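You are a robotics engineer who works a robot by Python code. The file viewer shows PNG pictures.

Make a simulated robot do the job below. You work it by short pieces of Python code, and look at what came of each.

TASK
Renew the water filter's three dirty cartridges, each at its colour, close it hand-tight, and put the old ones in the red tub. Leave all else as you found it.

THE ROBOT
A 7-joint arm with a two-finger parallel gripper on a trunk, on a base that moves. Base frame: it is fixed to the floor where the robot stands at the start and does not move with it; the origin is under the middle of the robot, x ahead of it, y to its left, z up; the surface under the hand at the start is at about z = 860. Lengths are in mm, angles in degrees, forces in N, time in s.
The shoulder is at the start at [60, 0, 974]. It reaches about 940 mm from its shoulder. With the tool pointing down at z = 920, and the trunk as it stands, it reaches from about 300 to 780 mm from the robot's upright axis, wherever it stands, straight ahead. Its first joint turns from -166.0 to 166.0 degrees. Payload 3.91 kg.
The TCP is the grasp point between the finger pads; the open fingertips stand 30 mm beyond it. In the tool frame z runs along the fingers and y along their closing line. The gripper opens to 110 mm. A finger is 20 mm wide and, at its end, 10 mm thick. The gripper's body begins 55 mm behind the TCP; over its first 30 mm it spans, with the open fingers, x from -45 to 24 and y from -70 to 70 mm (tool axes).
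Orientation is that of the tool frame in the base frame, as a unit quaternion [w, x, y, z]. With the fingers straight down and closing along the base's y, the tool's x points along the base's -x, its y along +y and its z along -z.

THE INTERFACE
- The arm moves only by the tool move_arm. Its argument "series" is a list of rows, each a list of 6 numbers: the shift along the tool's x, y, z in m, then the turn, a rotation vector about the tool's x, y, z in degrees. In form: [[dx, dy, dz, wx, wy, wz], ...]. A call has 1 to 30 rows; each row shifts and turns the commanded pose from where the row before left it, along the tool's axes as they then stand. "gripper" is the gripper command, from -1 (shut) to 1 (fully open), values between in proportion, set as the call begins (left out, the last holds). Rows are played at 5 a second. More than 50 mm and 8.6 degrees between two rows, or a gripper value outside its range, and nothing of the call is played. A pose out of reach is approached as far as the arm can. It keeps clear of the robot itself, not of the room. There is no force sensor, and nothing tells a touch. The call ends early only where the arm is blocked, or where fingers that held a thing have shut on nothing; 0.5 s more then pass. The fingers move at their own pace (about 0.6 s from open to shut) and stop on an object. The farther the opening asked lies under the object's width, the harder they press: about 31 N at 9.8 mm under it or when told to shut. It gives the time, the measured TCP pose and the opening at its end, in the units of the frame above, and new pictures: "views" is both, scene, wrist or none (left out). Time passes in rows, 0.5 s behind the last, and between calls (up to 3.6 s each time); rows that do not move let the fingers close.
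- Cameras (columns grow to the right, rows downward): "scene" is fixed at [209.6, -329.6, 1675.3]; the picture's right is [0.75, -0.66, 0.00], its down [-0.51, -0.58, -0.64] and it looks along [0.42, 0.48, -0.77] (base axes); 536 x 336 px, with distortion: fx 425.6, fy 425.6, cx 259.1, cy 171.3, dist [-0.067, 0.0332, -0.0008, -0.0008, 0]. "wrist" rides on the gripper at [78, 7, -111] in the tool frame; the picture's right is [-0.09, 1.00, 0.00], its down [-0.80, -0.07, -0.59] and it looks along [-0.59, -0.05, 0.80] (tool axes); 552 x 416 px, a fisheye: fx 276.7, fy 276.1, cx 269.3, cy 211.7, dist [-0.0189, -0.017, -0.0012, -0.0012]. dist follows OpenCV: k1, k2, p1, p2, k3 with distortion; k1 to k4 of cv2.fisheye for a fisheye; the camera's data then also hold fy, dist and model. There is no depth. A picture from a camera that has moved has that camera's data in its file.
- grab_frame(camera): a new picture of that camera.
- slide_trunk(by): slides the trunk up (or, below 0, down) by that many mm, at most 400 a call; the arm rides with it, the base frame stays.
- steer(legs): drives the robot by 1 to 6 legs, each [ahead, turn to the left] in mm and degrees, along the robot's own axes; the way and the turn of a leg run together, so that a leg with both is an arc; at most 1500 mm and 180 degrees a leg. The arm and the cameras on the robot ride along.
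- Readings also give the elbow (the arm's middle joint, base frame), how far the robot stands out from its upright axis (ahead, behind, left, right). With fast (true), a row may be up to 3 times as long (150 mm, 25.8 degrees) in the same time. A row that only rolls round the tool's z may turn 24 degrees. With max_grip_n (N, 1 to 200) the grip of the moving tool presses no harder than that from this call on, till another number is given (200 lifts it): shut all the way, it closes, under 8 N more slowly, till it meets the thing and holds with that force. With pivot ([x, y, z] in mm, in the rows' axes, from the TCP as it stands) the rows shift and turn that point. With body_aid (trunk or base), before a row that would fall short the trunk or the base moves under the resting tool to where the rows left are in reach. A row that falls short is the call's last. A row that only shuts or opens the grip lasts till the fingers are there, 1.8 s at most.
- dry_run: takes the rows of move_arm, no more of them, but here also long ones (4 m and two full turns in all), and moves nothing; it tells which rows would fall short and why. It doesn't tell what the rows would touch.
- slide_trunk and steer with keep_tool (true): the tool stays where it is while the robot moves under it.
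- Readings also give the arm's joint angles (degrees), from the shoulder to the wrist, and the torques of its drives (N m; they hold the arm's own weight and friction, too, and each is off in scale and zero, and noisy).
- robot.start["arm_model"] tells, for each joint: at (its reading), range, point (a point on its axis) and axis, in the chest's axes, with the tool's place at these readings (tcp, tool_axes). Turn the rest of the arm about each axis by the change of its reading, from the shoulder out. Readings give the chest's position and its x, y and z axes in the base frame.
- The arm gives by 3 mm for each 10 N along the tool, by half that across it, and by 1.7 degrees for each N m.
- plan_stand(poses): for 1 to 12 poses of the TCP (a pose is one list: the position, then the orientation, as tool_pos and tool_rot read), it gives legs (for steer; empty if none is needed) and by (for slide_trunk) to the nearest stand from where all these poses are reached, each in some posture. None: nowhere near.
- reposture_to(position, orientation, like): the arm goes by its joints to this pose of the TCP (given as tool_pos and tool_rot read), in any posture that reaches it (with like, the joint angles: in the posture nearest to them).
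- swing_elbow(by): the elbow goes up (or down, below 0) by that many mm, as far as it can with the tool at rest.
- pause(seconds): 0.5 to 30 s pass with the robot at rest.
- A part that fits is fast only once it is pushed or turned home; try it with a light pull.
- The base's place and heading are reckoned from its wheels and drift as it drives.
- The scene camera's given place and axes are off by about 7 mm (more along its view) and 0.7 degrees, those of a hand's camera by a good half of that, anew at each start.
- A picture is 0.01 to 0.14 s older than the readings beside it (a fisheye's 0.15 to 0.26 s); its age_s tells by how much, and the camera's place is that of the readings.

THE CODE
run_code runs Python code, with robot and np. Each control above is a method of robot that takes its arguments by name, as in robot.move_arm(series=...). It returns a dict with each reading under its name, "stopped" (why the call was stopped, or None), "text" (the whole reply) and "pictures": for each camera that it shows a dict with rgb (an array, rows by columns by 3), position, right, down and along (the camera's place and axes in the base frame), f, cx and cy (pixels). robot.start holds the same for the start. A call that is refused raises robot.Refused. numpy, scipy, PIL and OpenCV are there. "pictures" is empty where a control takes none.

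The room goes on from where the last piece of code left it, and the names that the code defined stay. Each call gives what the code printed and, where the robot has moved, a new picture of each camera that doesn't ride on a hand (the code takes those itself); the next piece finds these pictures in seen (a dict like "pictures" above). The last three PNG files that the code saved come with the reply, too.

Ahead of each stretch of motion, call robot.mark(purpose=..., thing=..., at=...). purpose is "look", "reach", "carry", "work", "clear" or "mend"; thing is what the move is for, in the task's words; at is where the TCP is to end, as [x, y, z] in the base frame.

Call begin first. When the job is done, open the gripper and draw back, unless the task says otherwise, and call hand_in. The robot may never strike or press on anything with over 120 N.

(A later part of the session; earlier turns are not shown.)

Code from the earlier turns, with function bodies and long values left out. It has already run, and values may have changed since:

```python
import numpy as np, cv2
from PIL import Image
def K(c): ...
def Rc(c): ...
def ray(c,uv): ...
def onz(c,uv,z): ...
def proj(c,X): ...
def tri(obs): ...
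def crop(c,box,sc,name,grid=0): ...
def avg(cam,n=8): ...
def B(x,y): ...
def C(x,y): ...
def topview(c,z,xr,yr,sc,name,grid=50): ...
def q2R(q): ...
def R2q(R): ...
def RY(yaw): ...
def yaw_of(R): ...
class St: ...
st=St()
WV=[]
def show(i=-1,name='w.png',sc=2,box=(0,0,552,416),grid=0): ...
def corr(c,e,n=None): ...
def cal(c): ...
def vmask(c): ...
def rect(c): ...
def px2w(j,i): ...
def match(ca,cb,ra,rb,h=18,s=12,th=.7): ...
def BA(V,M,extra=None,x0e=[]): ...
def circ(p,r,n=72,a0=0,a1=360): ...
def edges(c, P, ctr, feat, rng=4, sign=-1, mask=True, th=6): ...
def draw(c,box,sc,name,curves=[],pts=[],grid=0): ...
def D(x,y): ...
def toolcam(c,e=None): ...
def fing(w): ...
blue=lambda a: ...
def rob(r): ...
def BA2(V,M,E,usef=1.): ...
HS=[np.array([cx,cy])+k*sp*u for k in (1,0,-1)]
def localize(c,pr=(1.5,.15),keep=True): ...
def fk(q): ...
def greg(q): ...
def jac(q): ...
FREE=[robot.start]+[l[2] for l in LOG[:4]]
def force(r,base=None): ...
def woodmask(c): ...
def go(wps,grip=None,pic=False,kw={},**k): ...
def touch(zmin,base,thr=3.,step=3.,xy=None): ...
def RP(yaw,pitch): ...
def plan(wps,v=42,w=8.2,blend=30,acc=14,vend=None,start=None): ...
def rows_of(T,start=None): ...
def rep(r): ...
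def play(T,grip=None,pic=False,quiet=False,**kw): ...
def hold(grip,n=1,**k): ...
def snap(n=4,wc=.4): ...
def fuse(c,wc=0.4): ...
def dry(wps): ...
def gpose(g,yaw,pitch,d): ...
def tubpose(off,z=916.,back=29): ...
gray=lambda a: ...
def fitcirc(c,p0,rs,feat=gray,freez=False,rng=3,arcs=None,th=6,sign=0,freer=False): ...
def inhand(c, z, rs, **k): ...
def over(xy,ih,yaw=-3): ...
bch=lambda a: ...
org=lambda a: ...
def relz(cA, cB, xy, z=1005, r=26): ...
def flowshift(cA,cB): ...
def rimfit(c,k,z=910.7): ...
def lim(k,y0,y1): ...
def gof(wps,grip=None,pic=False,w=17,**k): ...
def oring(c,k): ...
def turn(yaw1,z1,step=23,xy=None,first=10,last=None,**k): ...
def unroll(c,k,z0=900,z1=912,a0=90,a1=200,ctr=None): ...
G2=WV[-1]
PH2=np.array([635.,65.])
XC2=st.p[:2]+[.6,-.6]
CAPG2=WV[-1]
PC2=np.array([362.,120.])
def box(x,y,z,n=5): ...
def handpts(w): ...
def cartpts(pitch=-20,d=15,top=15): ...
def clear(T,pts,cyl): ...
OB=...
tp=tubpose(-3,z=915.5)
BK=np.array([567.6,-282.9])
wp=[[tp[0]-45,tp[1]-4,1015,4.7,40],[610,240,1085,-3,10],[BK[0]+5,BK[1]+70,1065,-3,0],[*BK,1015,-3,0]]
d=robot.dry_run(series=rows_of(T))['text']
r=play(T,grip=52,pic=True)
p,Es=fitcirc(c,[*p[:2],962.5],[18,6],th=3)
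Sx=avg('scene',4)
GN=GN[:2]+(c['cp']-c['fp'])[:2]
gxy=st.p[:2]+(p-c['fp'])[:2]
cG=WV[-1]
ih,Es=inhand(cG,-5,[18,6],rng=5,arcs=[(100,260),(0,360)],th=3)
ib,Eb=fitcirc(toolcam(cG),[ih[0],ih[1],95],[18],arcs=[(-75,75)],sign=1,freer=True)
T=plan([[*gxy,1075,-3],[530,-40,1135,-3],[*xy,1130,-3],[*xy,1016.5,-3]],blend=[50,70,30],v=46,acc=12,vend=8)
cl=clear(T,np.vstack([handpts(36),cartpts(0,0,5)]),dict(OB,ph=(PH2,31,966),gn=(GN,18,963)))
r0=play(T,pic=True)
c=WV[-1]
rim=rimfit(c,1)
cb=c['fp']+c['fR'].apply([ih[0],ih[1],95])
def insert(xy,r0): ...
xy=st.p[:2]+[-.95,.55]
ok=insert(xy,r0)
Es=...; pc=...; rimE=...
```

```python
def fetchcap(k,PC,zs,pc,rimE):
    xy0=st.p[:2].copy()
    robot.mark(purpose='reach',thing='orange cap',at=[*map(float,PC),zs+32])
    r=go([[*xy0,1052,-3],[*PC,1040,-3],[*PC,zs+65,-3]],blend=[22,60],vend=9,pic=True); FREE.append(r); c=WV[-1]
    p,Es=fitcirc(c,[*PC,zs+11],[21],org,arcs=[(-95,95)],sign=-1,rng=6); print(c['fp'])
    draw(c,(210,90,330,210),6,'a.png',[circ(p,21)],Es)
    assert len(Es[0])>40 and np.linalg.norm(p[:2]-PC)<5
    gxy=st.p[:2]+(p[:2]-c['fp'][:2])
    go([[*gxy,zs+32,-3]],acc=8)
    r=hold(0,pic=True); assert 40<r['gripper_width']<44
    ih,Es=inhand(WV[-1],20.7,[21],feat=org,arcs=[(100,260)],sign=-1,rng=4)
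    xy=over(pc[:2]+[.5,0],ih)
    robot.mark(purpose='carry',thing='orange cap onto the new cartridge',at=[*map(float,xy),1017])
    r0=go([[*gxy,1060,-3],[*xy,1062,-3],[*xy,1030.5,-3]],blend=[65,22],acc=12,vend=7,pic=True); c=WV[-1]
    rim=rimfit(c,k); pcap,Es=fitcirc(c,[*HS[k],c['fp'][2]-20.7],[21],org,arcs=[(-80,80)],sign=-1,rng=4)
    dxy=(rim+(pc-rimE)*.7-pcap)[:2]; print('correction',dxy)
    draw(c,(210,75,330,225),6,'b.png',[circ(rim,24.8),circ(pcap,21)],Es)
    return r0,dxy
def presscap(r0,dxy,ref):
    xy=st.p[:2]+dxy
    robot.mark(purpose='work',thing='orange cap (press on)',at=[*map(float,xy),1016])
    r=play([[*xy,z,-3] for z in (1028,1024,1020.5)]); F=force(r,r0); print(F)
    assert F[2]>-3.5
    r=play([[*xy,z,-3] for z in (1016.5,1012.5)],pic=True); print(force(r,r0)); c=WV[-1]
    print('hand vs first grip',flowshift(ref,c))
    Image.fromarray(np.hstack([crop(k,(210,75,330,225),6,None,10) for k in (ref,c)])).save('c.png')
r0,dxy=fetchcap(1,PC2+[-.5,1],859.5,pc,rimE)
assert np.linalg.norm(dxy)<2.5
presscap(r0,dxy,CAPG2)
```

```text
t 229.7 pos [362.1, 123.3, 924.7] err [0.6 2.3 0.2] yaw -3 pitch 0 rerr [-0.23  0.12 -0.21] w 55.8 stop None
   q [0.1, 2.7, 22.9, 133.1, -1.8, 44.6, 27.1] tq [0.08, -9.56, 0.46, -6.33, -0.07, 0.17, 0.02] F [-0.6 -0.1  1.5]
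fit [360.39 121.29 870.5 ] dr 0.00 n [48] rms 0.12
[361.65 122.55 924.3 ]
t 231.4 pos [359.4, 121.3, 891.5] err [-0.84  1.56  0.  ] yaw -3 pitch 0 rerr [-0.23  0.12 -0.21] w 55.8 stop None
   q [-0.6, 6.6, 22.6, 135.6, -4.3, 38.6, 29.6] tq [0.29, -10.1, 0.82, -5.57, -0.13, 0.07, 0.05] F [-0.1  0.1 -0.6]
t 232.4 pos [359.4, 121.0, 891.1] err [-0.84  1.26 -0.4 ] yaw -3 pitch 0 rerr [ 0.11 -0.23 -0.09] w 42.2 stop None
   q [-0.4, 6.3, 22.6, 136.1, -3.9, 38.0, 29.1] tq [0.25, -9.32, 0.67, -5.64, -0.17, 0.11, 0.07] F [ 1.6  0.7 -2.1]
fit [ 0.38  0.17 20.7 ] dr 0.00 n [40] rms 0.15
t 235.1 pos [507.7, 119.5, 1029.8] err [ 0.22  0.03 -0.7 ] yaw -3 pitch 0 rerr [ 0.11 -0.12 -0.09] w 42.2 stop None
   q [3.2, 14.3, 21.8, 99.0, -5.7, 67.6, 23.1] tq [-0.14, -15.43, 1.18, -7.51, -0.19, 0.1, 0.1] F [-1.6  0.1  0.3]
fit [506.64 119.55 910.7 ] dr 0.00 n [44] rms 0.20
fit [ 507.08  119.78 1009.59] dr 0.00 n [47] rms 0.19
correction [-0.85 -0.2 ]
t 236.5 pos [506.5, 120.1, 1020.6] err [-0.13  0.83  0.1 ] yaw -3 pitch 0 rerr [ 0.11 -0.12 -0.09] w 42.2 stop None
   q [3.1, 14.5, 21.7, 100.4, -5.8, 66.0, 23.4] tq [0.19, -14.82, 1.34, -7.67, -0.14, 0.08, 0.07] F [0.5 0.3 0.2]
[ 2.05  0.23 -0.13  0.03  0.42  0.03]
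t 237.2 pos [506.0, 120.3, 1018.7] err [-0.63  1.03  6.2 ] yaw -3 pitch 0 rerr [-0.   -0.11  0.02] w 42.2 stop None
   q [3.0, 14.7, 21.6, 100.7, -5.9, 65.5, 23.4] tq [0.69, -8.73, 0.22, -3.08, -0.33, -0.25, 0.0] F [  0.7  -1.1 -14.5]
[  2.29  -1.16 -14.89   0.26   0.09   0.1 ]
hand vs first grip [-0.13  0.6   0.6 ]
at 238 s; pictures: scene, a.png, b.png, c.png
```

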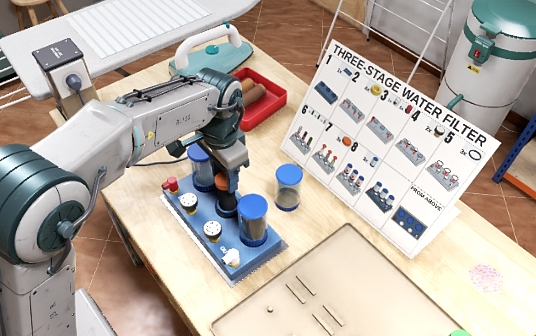

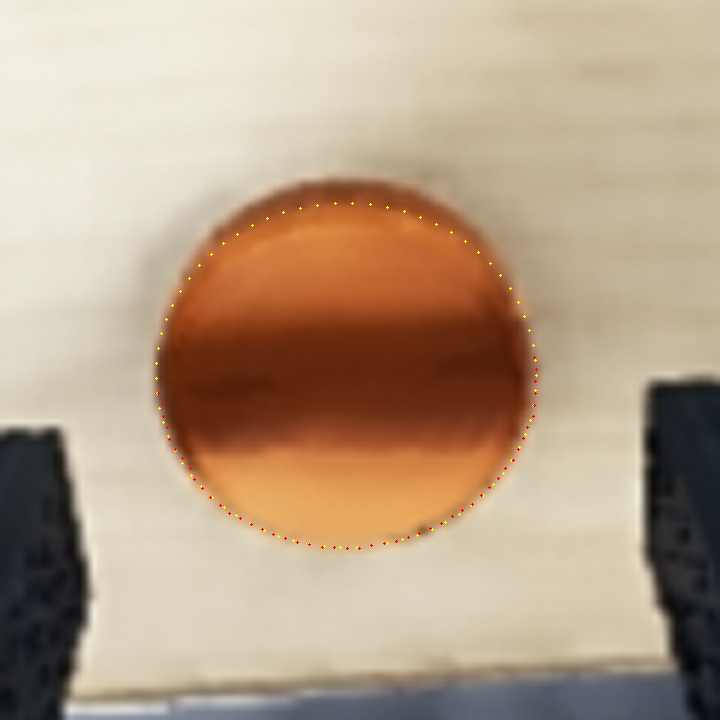

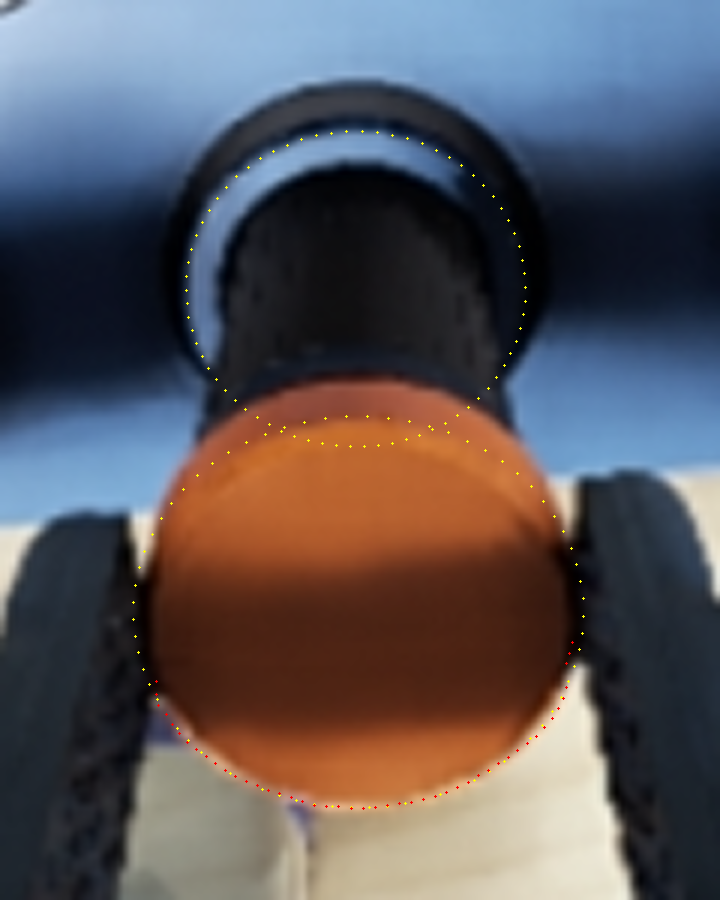

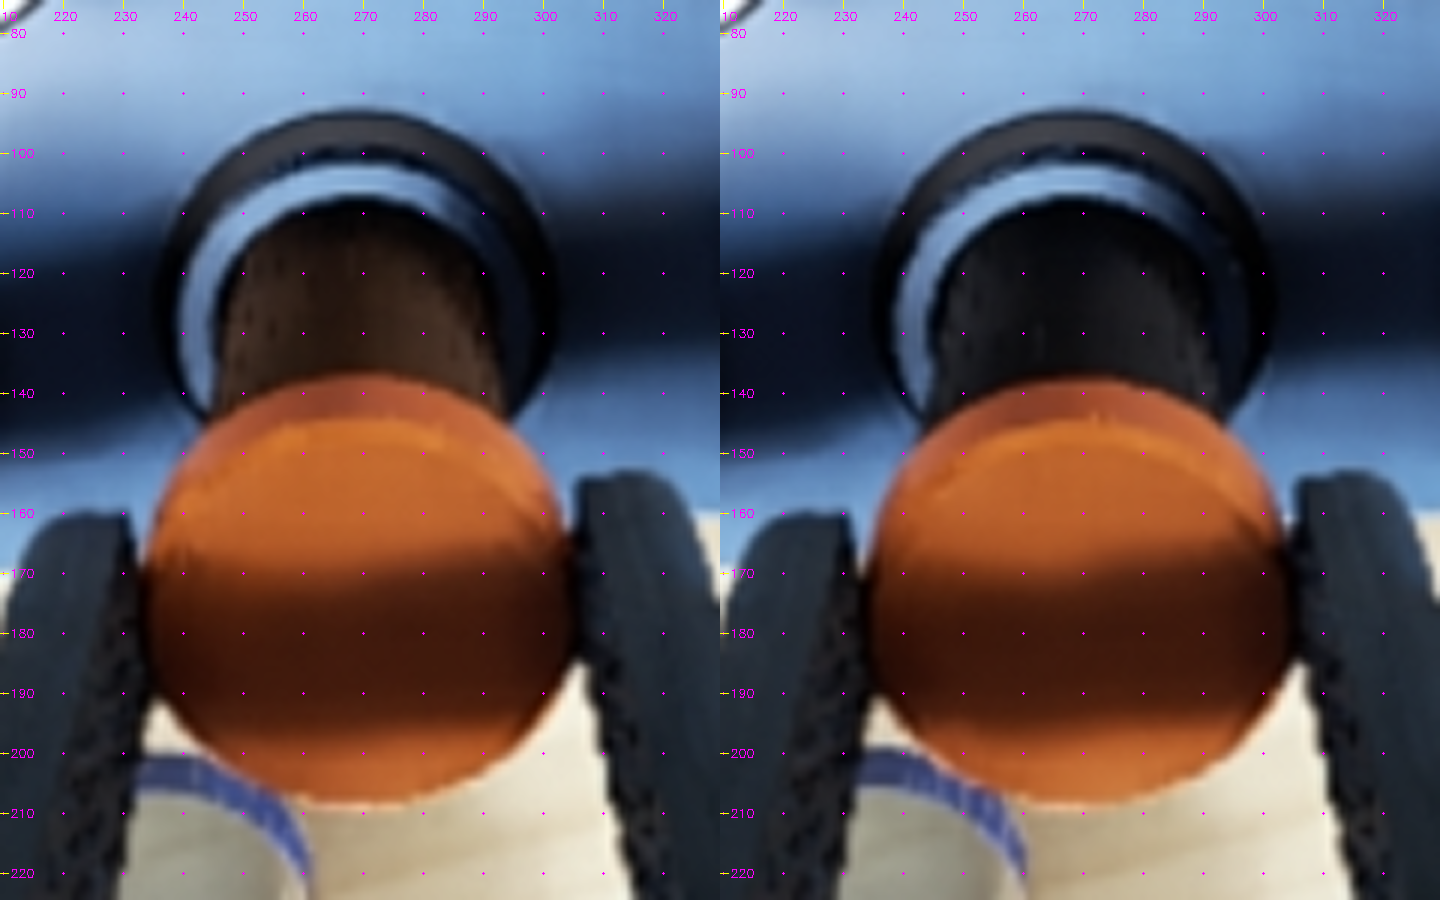

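```python
def fetchhousing(k,PH,ypick,yplace,axis):
    xy0=st.p[:2].copy()
    robot.mark(purpose='clear',thing='orange cap',at=[*map(float,xy0),1055])
    play([[*xy0,1017.5,-3]],grip=72)
    robot.mark(purpose='reach',thing=NAME[k]+' filter housing',at=[*map(float,PH),947])
    r=go([[*xy0,1068,5],[*PH,1064,ypick-25],[*PH,1012,ypick]],blend=[20,40],acc=10,vend=9,pic=True); FREE.append(r); c=WV[-1]
    p,Es=fitcirc(c,[*PH,959.8],[29.35],blue,sign=-1,rng=5); print(c['fp'])
    draw(c,(200,70,340,220),5,'a.png',[circ(p,29.3)],Es)
    assert len(Es[0])>30 and np.linalg.norm(p[:2]-PH)<5
    gxy=st.p[:2]+(p[:2]-c['fp'][:2])
    go([[*gxy,998,ypick],[*gxy,947.2,ypick]],blend=8,acc=9,v=28)
    r=hold(0,pic=True); assert 56<r['gripper_width']<60
    ih,Es=inhand(WV[-1],-13.3,[29.35],feat=blue,sign=-1,arcs=[(-80,80)],rng=4)
    xy=over(axis,ih,yplace)
    robot.mark(purpose='carry',thing=NAME[k]+' filter housing',at=[*map(float,xy),997])
    go([[*gxy,1130,ypick+50],[*xy,1132,yplace-6],[*xy,1095,yplace]],blend=[45,22],acc=11,vend=8,pic=True); c=WV[-1]
    po,_=oring(c,k); hb=c['fp']+c['fR'].apply([ih[0],ih[1],87]); d=(po-hb)[:2]; print('corr high',d)
    draw(c,(200,50,340,240),5,'b.png',[circ(po,29.75),circ([*HS[k],996],21)])
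    assert np.linalg.norm(d)<3
    r0=go([[*(st.p[:2]+d*.5),1005,yplace]],acc=7,v=24,pic=True); c=WV[-1]
    po,Es=oring(c,k); hb=c['fp']+c['fR'].apply([ih[0],ih[1],87]); d=(po-hb)[:2]; print('corr low',d)
    draw(c,(225,85,315,150),10,'c.png',[circ(po,29.75),circ(hb,29.3)],Es)
    return r0,ih,d
NAME=['first','second','third']
r0,ih,dxy=fetchhousing(1,PH2+[-1,-1.3],100,202,XC2+[-.5,.4])
```

```text
t 238.5 pos [507.2, 119.1, 1017.6] err [ 0.57 -0.17  0.1 ] yaw -3 pitch 0 rerr [-0.23  0.12 -0.09] w 72.0 stop None
   q [2.8, 14.9, 21.5, 100.5, -6.2, 65.9, 23.6] tq [0.24, -15.16, 1.37, -7.53, -0.18, 0.11, 0.08] F [-0.3  0.1  0.2]
t 242.3 pos [632.6, 63.3, 1012.2] err [-1.4 -0.4  0.2] yaw 100 pitch 0 rerr [-0.1   0.24 -0.18] w 72.0 stop None
   q [15.9, 35.5, 36.6, 74.9, -20.9, 76.4, -79.2] tq [0.34, -21.31, 3.84, -7.41, -0.13, 0.08, 0.05] F [-1.3 -0.2  0.5]
fit [633.41  63.48 959.8 ] dr 0.00 n [48] rms 0.18
[ 633.21   64.07 1011.8 ]
t 244.2 pos [632.4, 63.1, 947.7] err [-1.79 -0.01  0.5 ] yaw 100 pitch 0 rerr [-0.09  0.07 -0.43] w 72.0 stop None
   q [15.8, 38.3, 35.0, 81.0, -22.6, 67.9, -77.7] tq [0.57, -21.03, 3.85, -6.98, -0.16, 0.11, 0.03] F [ 0.1 -0.3 -0.5]
t 245.2 pos [632.5, 63.2, 947.7] err [-1.69  0.09  0.5 ] yaw 100 pitch 0 rerr [-0.16 -0.01 -0.43] w 57.7 stop None
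   q [15.8, 38.3, 35.0, 81.0, -22.6, 67.8, -77.6] tq [0.2, -21.02, 3.81, -7.26, -0.16, 0.09, 0.05] F [ 1.7  0.3 -0.2]
fit [  0.42   0.28 -13.3 ] dr 0.00 n [48] rms 0.24
t 249.1 pos [506.0, 120.7, 1094.3] err [-0.64  1.04 -0.7 ] yaw 202 pitch 0 rerr [ 0.05  0.36 -0.21] w 57.7 stop None
   q [35.2, 21.6, 66.4, 91.0, -19.7, 80.8, -168.8] tq [0.61, -12.7, 3.79, -7.86, -0.09, 0.1, 0.1] F [-0.1 -0.5  1.2]
fit [506.52 118.19 897.5 ] dr 0.00 n [48] rms 0.11
corr high [ 0.12 -1.86]
t 251.4 pos [506.7, 118.7, 1004.7] err [-0.   -0.03 -0.3 ] yaw 202 pitch 0 rerr [-0.23 -0.04 -0.32] w 57.7 stop None
   q [33.4, 25.2, 63.0, 102.0, -24.4, 67.9, -164.8] tq [0.32, -13.39, 3.9, -7.23, -0.24, 0.04, 0.08] F [ 1.5  0.3 -0.3]
fit [506.51 119.   897.5 ] dr 0.00 n [48] rms 0.11
corr low [-0.53  0.6 ]
at 252 s; pictures: scene, a.png, b.png, c.png
```

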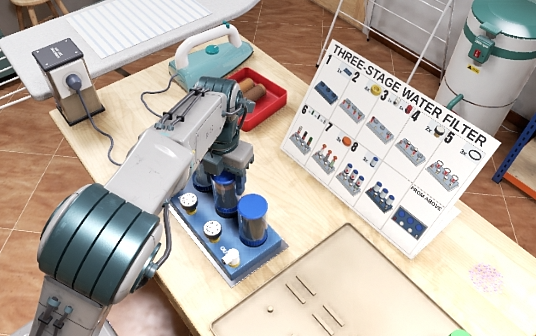

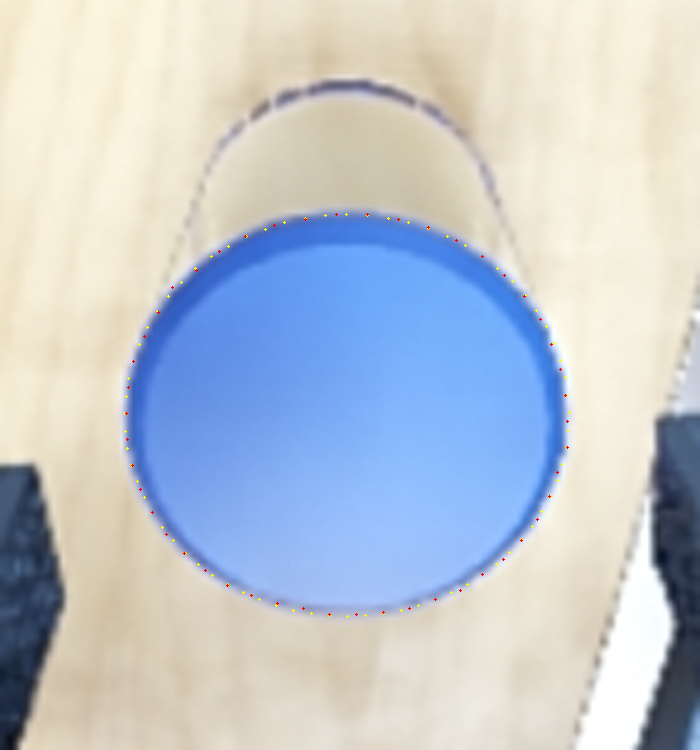

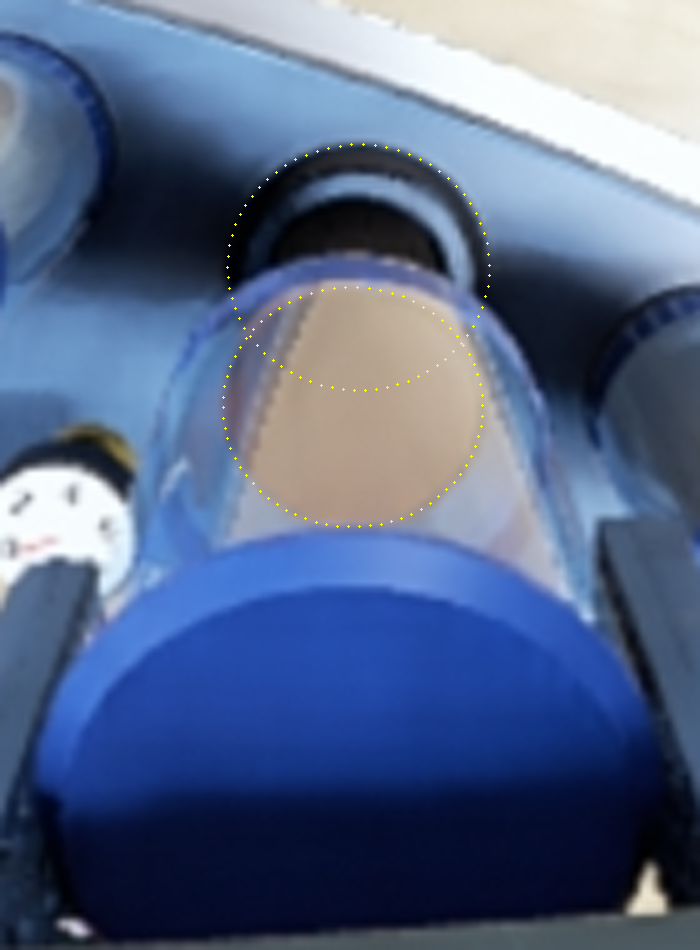

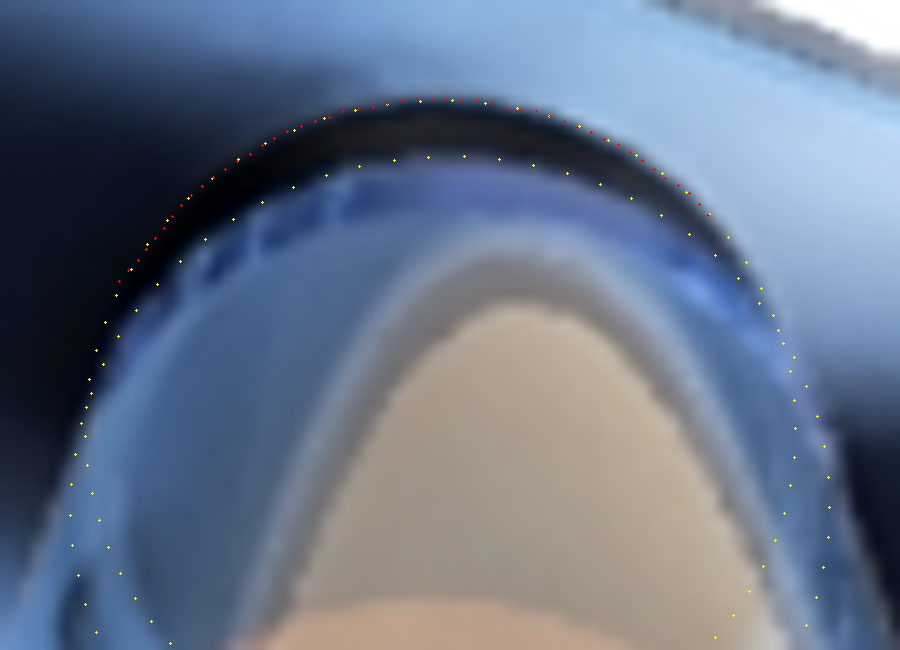

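```python
def startthread(k,r0,ih,dxy,y1):
    xy=st.p[:2]+dxy; y0=st.yaw
    r=play([[*xy,z,y0] for z in (1003,1000.5,998,995.7)],pic=True); F=force(r,r0); print(F); cS=WV[-1]
    assert r['tool_pos'][2]<999.5
    ax=xy+RY(y0).apply([ih[0],ih[1],0])[:2]
    robot.mark(purpose='work',thing=NAME[k]+' filter housing (screw shut)',at=[*map(float,ax),988])
    r=turn(y0-90,995.1,xy=over(ax,ih,y0-90))
    assert abs(r['joint torques'][6])<.35
    r=turn(y1,992.6,xy=over(ax,ih,y1),pic=True); cT=WV[-1]
    localize(cS,pr=(3,1)); localize(cT,pr=(3,1))
    Image.fromarray(np.vstack([crop(q,(225,90,315,135),12,None) for q in (cS,cT)])).save('b.png')
    return ax
AX2=startthread(1,r0,ih,dxy,-156); print(AX2); localize(G2,pr=(3,1))
```

```text
t 252.8 pos [506.0, 120.0, 998.0] err [-0.17  0.67  2.3 ] yaw 202 pitch 0 rerr [-0.02  0.11 -0.32] w 57.8 stop None
   q [33.1, 25.8, 62.6, 102.6, -24.9, 67.0, -164.4] tq [0.88, -11.92, 4.7, -6.64, 0.15, 0.0, -0.09] F [ 1.5 -0.2 -1.9]
[ 0.07 -0.5  -1.53  0.58  0.3   0.18]
t 254.9 pos [506.3, 119.9, 996.4] err [-0.47  0.17  1.3 ] yaw 112 pitch 0 rerr [-0.  -0.  -0.4] w 57.7 stop None
   q [18.9, 18.9, 41.7, 102.6, -13.8, 63.7, -84.1] tq [-0.18, -12.66, 2.03, -5.71, -0.08, 0.11, 0.11] F [-0.1  0.6 -4.8]
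t 258.0 pos [505.5, 119.8, 994.6] err [-0.67  0.49  2.  ] yaw -156 pitch 0 rerr [-0.02  0.11 -0.23] w 57.7 stop None
   q [-16.2, 15.1, -1.5, 102.9, 0.4, 62.1, 170.9] tq [-0.07, -14.21, 0.21, -6.76, -0.09, 0.12, 0.08] F [ 1.1  0.7 -2.3]
n 33 tcp [506.03 118.81 998.19] cmd [506.17 119.33 995.7 ] yaw 202.0 rot [ 0.38 -0.45 -0.21]
n 30 tcp [506.06 119.07 995.33] cmd [506.17 119.31 992.6 ] yaw -156.0 rot [ 0.36 -0.47 -0.27]
[506.67 119.23]
n 21 tcp [506.76 118.97 988.77] cmd [507.03 119.76 988.  ] yaw -160.0 rot [ 0.37 -0.3  -0.15]
at 258 s; pictures: scene, b.png
```

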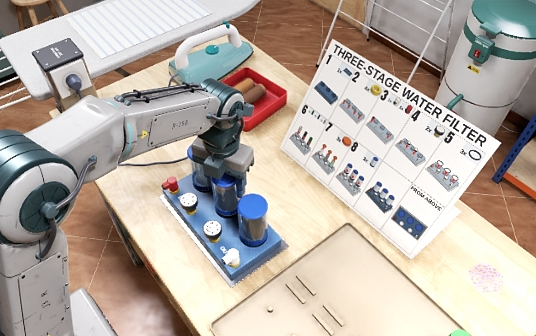

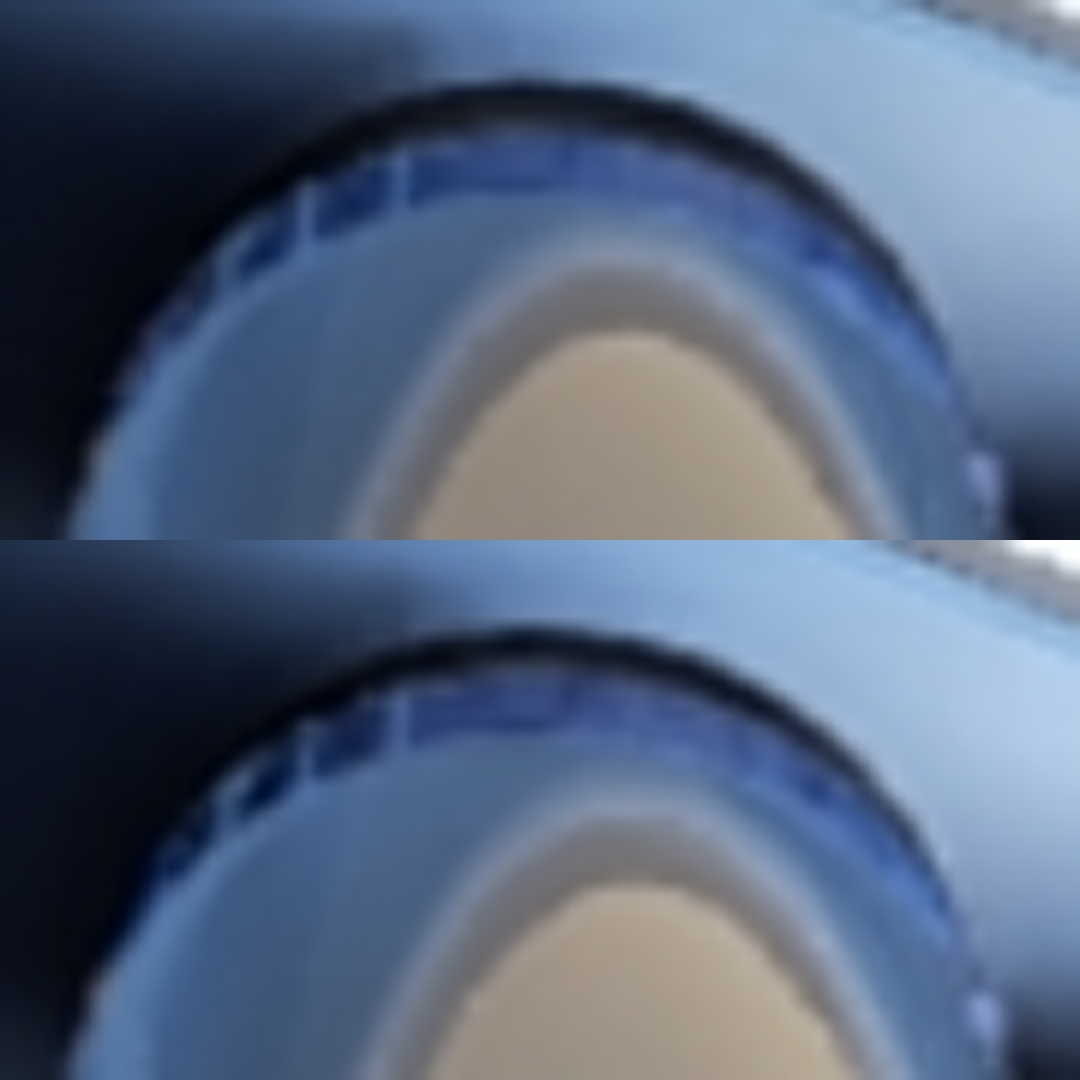

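```python
def screwhome(ax,ya,yb,tot):
    z=994.2
    for i in range(2):
        hold(72,quiet=True); turn(ya,z,xy=ax,first=12,quiet=True); hold(0,quiet=True)
        r=turn(yb,z-3.3,first=12); tot+=ya-yb; z-=3
        if r['joint torques'][6]>.6: print('tight at',tot); return
    hold(72,quiet=True); turn(yb+65,z,first=12,quiet=True); hold(0,pic=True); L=[WV[-1]]
    stp=max(1088-tot,8)
    while st.yaw-stp>=yb-1:
        r=turn(st.yaw-stp,st.p[2]-stp/120,step=8,first=4); tot+=stp; stp=8; print('total',tot)
        if r['joint torques'][6]>.72: break
    st.last=robot.pause(seconds=.5); print(st.last['joint torques']); L.append(snap())
    Image.fromarray(np.vstack([crop(q,(225,90,315,135),12,None) for q in L])).save('b.png')
screwhome(AX2,200,-155,358)
```

```text
t 267.8 pos [504.9, 118.5, 990.2] err [-1.77 -0.73 -0.7 ] yaw -155 pitch 0 rerr [-0.14  0.09 -0.4 ] w 57.9 stop None
   q [-16.2, 15.2, -1.5, 103.3, 0.3, 61.5, 170.1] tq [-0.24, -15.52, 0.5, -7.45, -0.05, 0.1, 0.14] F [0.3 1.1 0.1]
t 277.3 pos [505.7, 118.8, 988.2] err [-0.97 -0.43  0.3 ] yaw -155 pitch 0 rerr [ 0.02 -0.11 -0.4 ] w 58.6 stop None
   q [-17.6, 15.3, -3.1, 103.9, 0.8, 60.7, 169.6] tq [-0.95, -16.72, 1.12, -8.2, 0.18, 0.39, 0.06] F [-0.1  2.5  3.3]
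t 280.7 pos [506.9, 119.0, 988.9] err [ 0.23 -0.23  0.7 ] yaw -90 pitch 0 rerr [-0.16 -0.32 -0.  ] w 58.4 stop None
   q [-10.2, 15.3, 5.7, 103.7, -1.9, 60.9, 106.7] tq [-0.12, -14.47, 1.17, -6.86, 0.11, 1.58, -0.02] F [1.9 1.4 2. ]
t 281.8 pos [506.8, 119.0, 988.8] err [ 0.13 -0.23  0.77] yaw -110 pitch 0 rerr [-0.12 -0.23  0.78] w 58.4 stop None
   q [-12.8, 15.3, 2.7, 103.6, -1.0, 60.9, 125.0] tq [-0.45, -14.52, 0.6, -5.0, 0.45, 0.44, 0.63] F [-5.2  0.9 -4. ]
total 1088
t 282.5 pos [507.1, 119.5, 988.7] err [0.43 0.27 0.73] yaw -118 pitch 0 rerr [-0.16  0.04  1.44] w 58.6 stop None
   q [-13.7, 15.5, 1.6, 103.5, -0.6, 61.1, 132.0] tq [-0.33, -14.7, 0.38, -5.16, 0.53, 0.9, 0.91] F [-4.7  1.4 -2.4]
total 1096
[0.4, -14.32, 0.61, -5.53, 0.74, 1.16, 0.68]
at 283 s; pictures: scene, b.png
```

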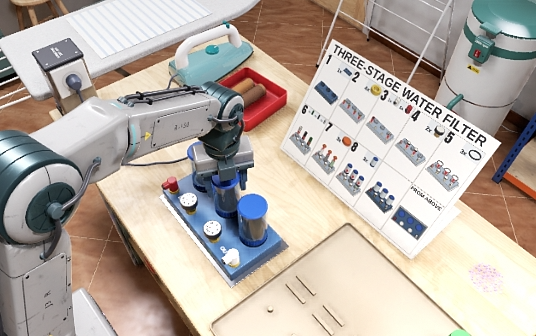

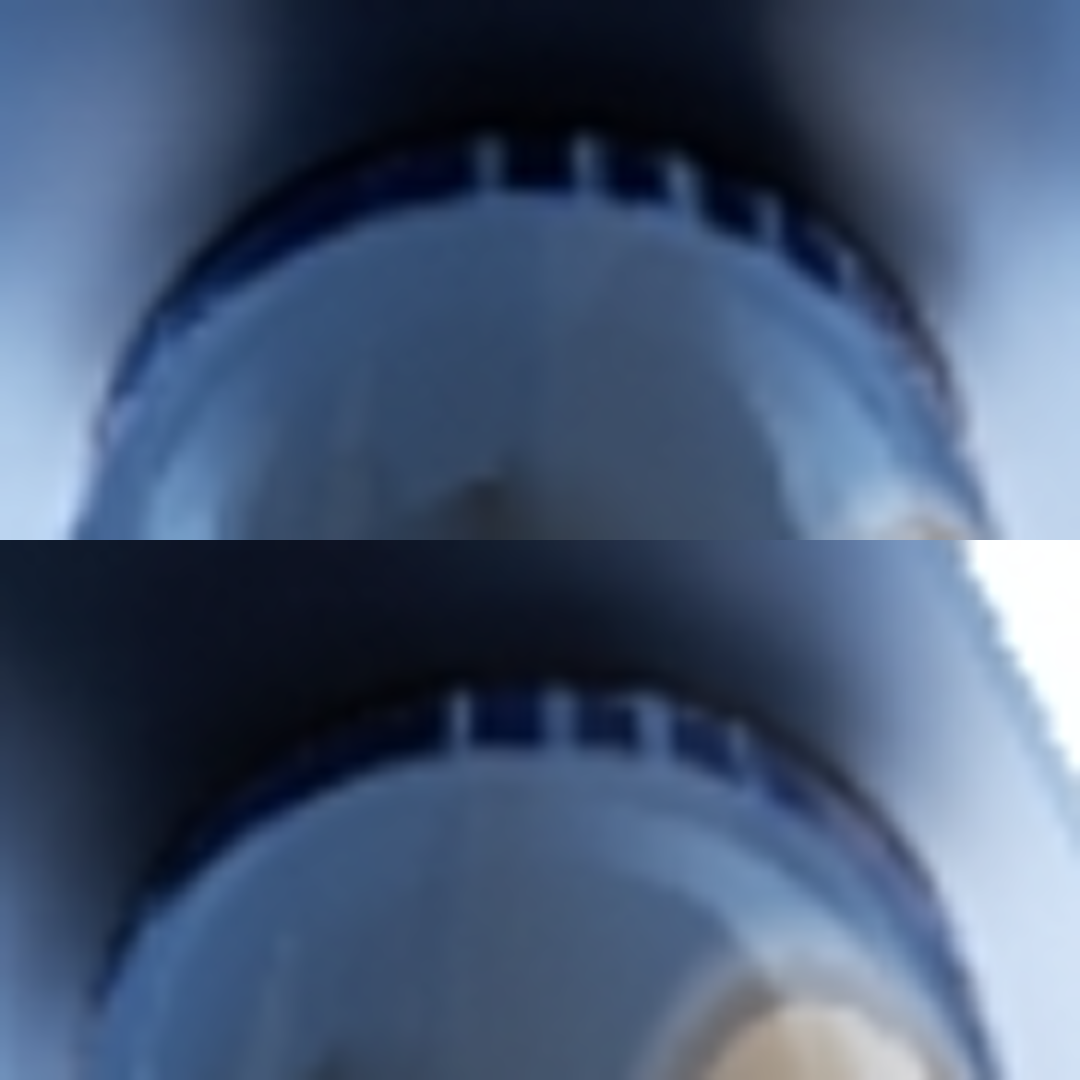

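```python
robot.mark(purpose='clear',thing='second filter housing',at=[*map(float,AX2),1055])
hold(73)
robot.mark(purpose='reach',thing='third filter housing',at=[*map(float,HS[2]),988])
r=go([[*st.p[:2],1068,-124],[*HS[2],1068,-162],[*HS[2],1046,-167]],blend=[22,18],acc=10,vend=9,v=34,pic=True); FREE.append(r); c=WV[-1]
p,Es=fitcirc(c,[*HS[2],1001],[29.35],blue,sign=-1,rng=4,freez=True,th=12); p,Es=fitcirc(c,[*HS[2],1001],[29.35],blue,sign=-1,rng=4,th=12); print(c['fp'])
draw(c,(200,70,340,220),6,'a.png',[circ(p,29.3)],Es); show(-1,'b.png')
d=(p-c['fp'])[:2]; print(d); assert np.linalg.norm(d)<3 and len(Es[0])>25
X3=st.p[:2]+d
go([[*X3,988,-167]],acc=9,v=25)
hold(0,pic=True); G3=WV[-1]
ih,_=inhand(G3,-13.3,[29.35],feat=blue,sign=-1,arcs=[(-80,80)],rng=4)
```

```text
t 283.7 pos [504.5, 120.1, 989.1] err [-2.17  0.87  1.13] yaw -118 pitch 0 rerr [-0.04 -0.16 -0.09] w 73.3 stop None
   q [-13.9, 15.3, 1.4, 103.7, -0.5, 60.9, 133.6] tq [0.22, -15.29, 0.27, -7.6, -0.11, 0.16, 0.1] F [1.7 0.4 0.3]
t 286.2 pos [499.4, 30.7, 1046.3] err [-1.81  0.02  0.3 ] yaw -167 pitch 0 rerr [ 0.    0.   -0.26] w 73.3 stop None
   q [-11.2, 9.7, -8.1, 101.5, 1.4, 68.9, 170.0] tq [0.06, -13.99, 0.51, -7.73, -0.17, 0.05, 0.02] F [-0.1  0.6  0.2]
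fit [500.86  29.33 999.96] dr 0.00 n [37] rms 0.22
fit [ 501.27   29.59 1001.  ] dr 0.00 n [37] rms 0.24
[ 500.16   31.11 1046.08]
[ 1.11 -1.52]
t 288.0 pos [501.1, 28.7, 989.2] err [-1.22 -0.46  1.2 ] yaw -167 pitch 0 rerr [ 0.    0.   -0.14] w 73.3 stop None
   q [-7.9, 12.7, -4.7, 107.6, 1.2, 59.8, 169.9] tq [0.15, -14.58, 0.01, -7.57, -0.12, 0.05, 0.04] F [ 1.1 -0.1  0.3]
t 289.0 pos [500.7, 29.3, 987.9] err [-1.62  0.14 -0.1 ] yaw -167 pitch 0 rerr [ 0.    0.   -0.14] w 58.3 stop None
   q [-7.9, 12.7, -4.7, 107.5, 1.2, 59.9, 169.9] tq [0.13, -14.25, 0.4, -7.35, -0.1, 0.04, 0.07] F [ 1.1  0.5 -0.4]
fit [  0.51   0.14 -13.3 ] dr 0.00 n [44] rms 0.21
at 289 s; pictures: scene, a.png, b.png
```

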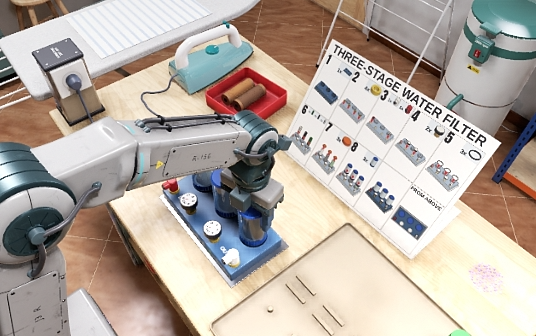

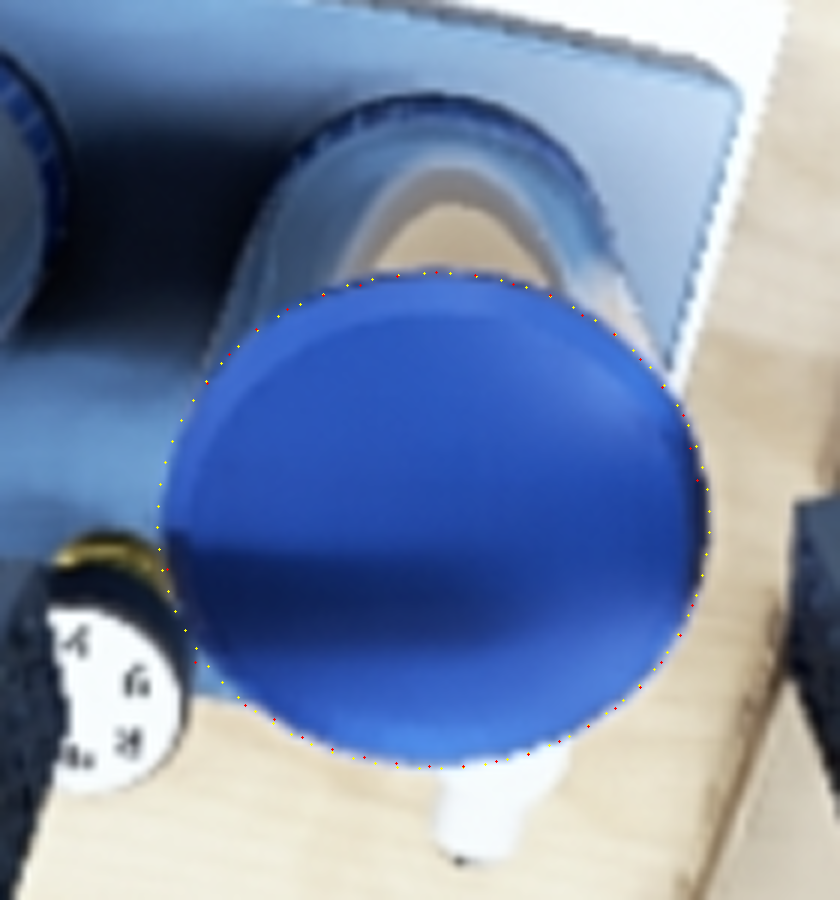

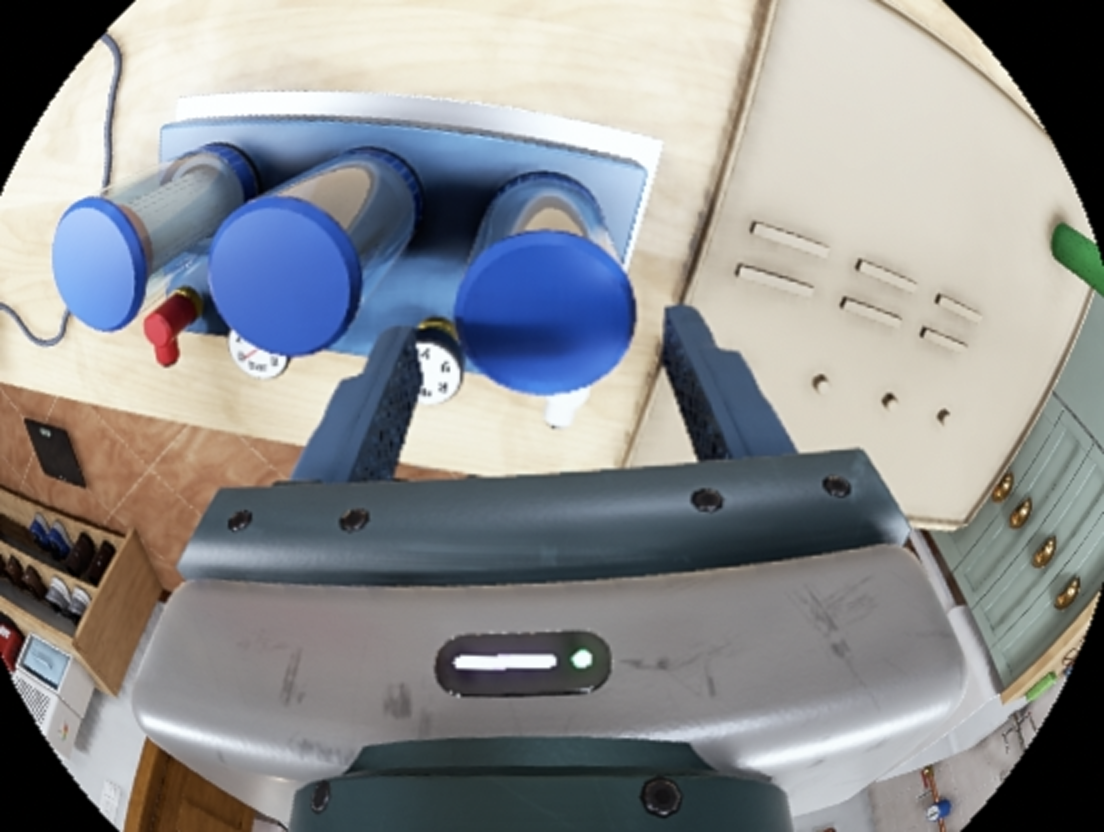

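```python
robot.mark(purpose='work',thing='third filter housing (unscrew)',at=[*map(float,X3),997])
X3=X3+[0,.4]
r=turn(197,991.3,first=6,last=12,xy=X3)
hold(72,quiet=True); r=turn(-170,991,first=12); hold(0,quiet=True)
r=turn(197,994.3,first=12)
hold(72,quiet=True); r=turn(-170,994,first=12); r1=hold(0)
r=turn(197,1000,first=12)
```

```text
t 293.1 pos [500.9, 28.5, 991.5] err [-1.42 -1.06  0.2 ] yaw 197 pitch 0 rerr [-0.11 -0.02 -0.45] w 58.3 stop None
   q [46.2, 22.0, 61.9, 107.3, -21.7, 63.7, -172.7] tq [-0.08, -12.51, 3.78, -8.18, -0.31, 0.15, 0.03] F [4.7 1.  1.7]
t 297.8 pos [501.2, 29.8, 991.6] err [-1.12  0.24  0.6 ] yaw -170 pitch 0 rerr [-0.02  0.23 -0.48] w 72.2 stop None
   q [-8.3, 12.6, -5.1, 107.0, 1.3, 60.6, 173.0] tq [0.48, -14.95, 0.7, -7.3, -0.23, 0.01, 0.0] F [-0.8  0.1  0.1]
t 302.6 pos [501.3, 30.0, 994.2] err [-1.02  0.44 -0.1 ] yaw 197 pitch 0 rerr [-0.02  0.11 -0.2 ] w 57.8 stop None
   q [46.2, 21.9, 62.3, 106.6, -21.5, 64.5, -172.9] tq [-0.48, -11.98, 4.08, -7.37, -0.02, -0.09, 0.01] F [ 3.1  1.8 -0.5]
t 307.3 pos [503.0, 28.7, 994.9] err [ 0.68 -0.86  0.9 ] yaw -170 pitch 0 rerr [ 0.24 -0.09 -0.24] w 71.8 stop None
   q [-8.1, 12.3, -5.2, 106.7, 1.6, 61.0, 172.6] tq [0.69, -14.52, 0.33, -7.47, -0.22, 0.12, 0.01] F [ 0.6 -0.5  0.3]
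t 308.3 pos [501.9, 29.6, 994.7] err [-0.42  0.04  0.7 ] yaw -170 pitch 0 rerr [ 0.24 -0.09 -0.24] w 58.2 stop None
   q [-8.1, 12.3, -5.1, 106.7, 1.6, 61.0, 172.7] tq [0.39, -14.15, 0.15, -7.41, -0.17, 0.09, 0.08] F [ 1.2 -0.1 -0.3]
t 312.3 pos [501.3, 30.0, 1001.5] err [-1.02  0.44  1.5 ] yaw 197 pitch 0 rerr [-0.21 -0.15 -0.32] w 58.2 stop None
   q [48.0, 22.5, 64.8, 106.2, -22.5, 65.5, -172.0] tq [0.12, -11.52, 3.61, -7.62, -0.13, 0.11, 0.11] F [ 4.7  0.8 -0.3]
at 312 s; pictures: scene
```

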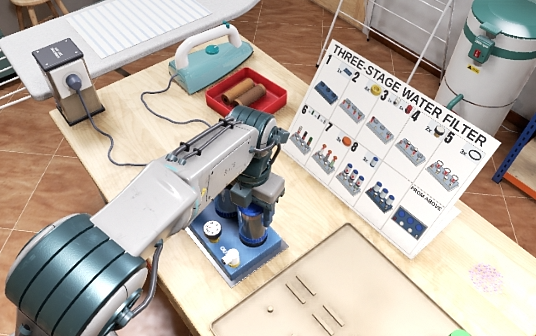

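```python
PH3=np.array([632.,-12.])
robot.mark(purpose='carry',thing='third filter housing',at=[632,-12,947])
r=go([[*X3,1012,195]],acc=5); assert abs(r['tool_pos'][2]-1012)<3
r0=go([[*X3,1135,168],[*PH3,1135,132],[*PH3,950,92]],blend=[22,45],acc=10,vend=7)
r,F=touch(941,r0,thr=2.5,step=4.5)
assert F[2]<-2.5 and r['tool_pos'][2]<950
robot.mark(purpose='clear',thing='third filter housing',at=[632,-12,1040])
play([[*PH3,946.5,92]],grip=74)
robot.mark(purpose='reach',thing='orange cap of the third cartridge',at=[*map(float,X3),1017])
r=go([[*PH3,1066,78],[*X3,1066,8],[*X3,1045,-3]],blend=[35,16],vend=9,pic=True); FREE.append(r); c=WV[-1]
p,Es=fitcirc(c,[*HS[2],996.3],[21],org,arcs=[(-95,95)],sign=-1,rng=5,freez=True); p,Es=fitcirc(c,[*HS[2],996.3],[21],org,arcs=[(-95,95)],sign=-1,rng=5); rim=rimfit(c,2); print(c['fp'])
draw(c,(210,70,330,210),7,'b.png',[circ(p,21),circ(rim,24.8)],Es); show(-1,'a.png')
```

```text
t 313.1 pos [499.9, 28.5, 1013.1] err [-2.42 -1.06  1.1 ] yaw 195 pitch 0 rerr [-0.23 -0.03 -0.05] w 58.2 stop None
   q [51.5, 24.0, 70.4, 105.0, -24.6, 68.4, -168.2] tq [0.0, -11.55, 4.17, -7.58, -0.2, 0.13, 0.08] F [4.  1.  0.2]
t 316.9 pos [630.8, -12.4, 949.9] err [-1.2 -0.4 -0.1] yaw 92 pitch 0 rerr [0.08 0.24 0.11] w 58.2 stop None
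   q [26.4, 38.5, 39.8, 82.2, -25.2, 68.6, -75.4] tq [0.43, -21.51, 4.36, -7.5, -0.17, 0.22, 0.01] F [ 0.9 -0.3  1.6]
t 317.4 pos [630.0, -11.7, 948.1] err [-2.   0.3  2.6] yaw 92 pitch 0 rerr [ 0.08 -0.08 -0.38] w 58.2 stop None
   q [26.5, 38.4, 39.7, 82.8, -25.2, 67.9, -75.0] tq [0.67, -19.6, 3.08, -5.97, -0.29, 0.2, 0.11] F [-0.8 -0.8 -3.1]
   F [-1.76 -0.49 -4.64 -0.08 -0.42 -0.1 ]
t 317.9 pos [629.9, -12.1, 947.5] err [-2.1 -0.1  1. ] yaw 92 pitch 0 rerr [ 0.08 -0.08 -0.38] w 73.4 stop None
   q [26.5, 38.4, 39.7, 82.9, -25.3, 67.7, -75.0] tq [0.0, -20.23, 4.24, -7.33, -0.08, 0.2, 0.03] F [3.7 0.3 0.1]
t 321.6 pos [501.0, 30.0, 1046.2] err [-1.32  0.44  1.2 ] yaw -3 pitch 0 rerr [ 0.11 -0.12 -0.32] w 73.4 stop None
   q [21.1, 10.8, 28.6, 101.5, -5.6, 69.0, 12.4] tq [0.35, -13.08, 1.42, -7.47, -0.12, 0.04, 0.01] F [-0.5 -0.1 -0.5]
fit [506.11  29.55 989.92] dr 0.00 n [48] rms 0.18
fit [502.13  30.18 996.3 ] dr 0.00 n [47] rms 0.27
fit [503.09  29.86 910.7 ] dr 0.00 n [48] rms 0.22
[ 501.35   30.01 1045.56]
at 322 s; pictures: scene, b.png, a.png
```

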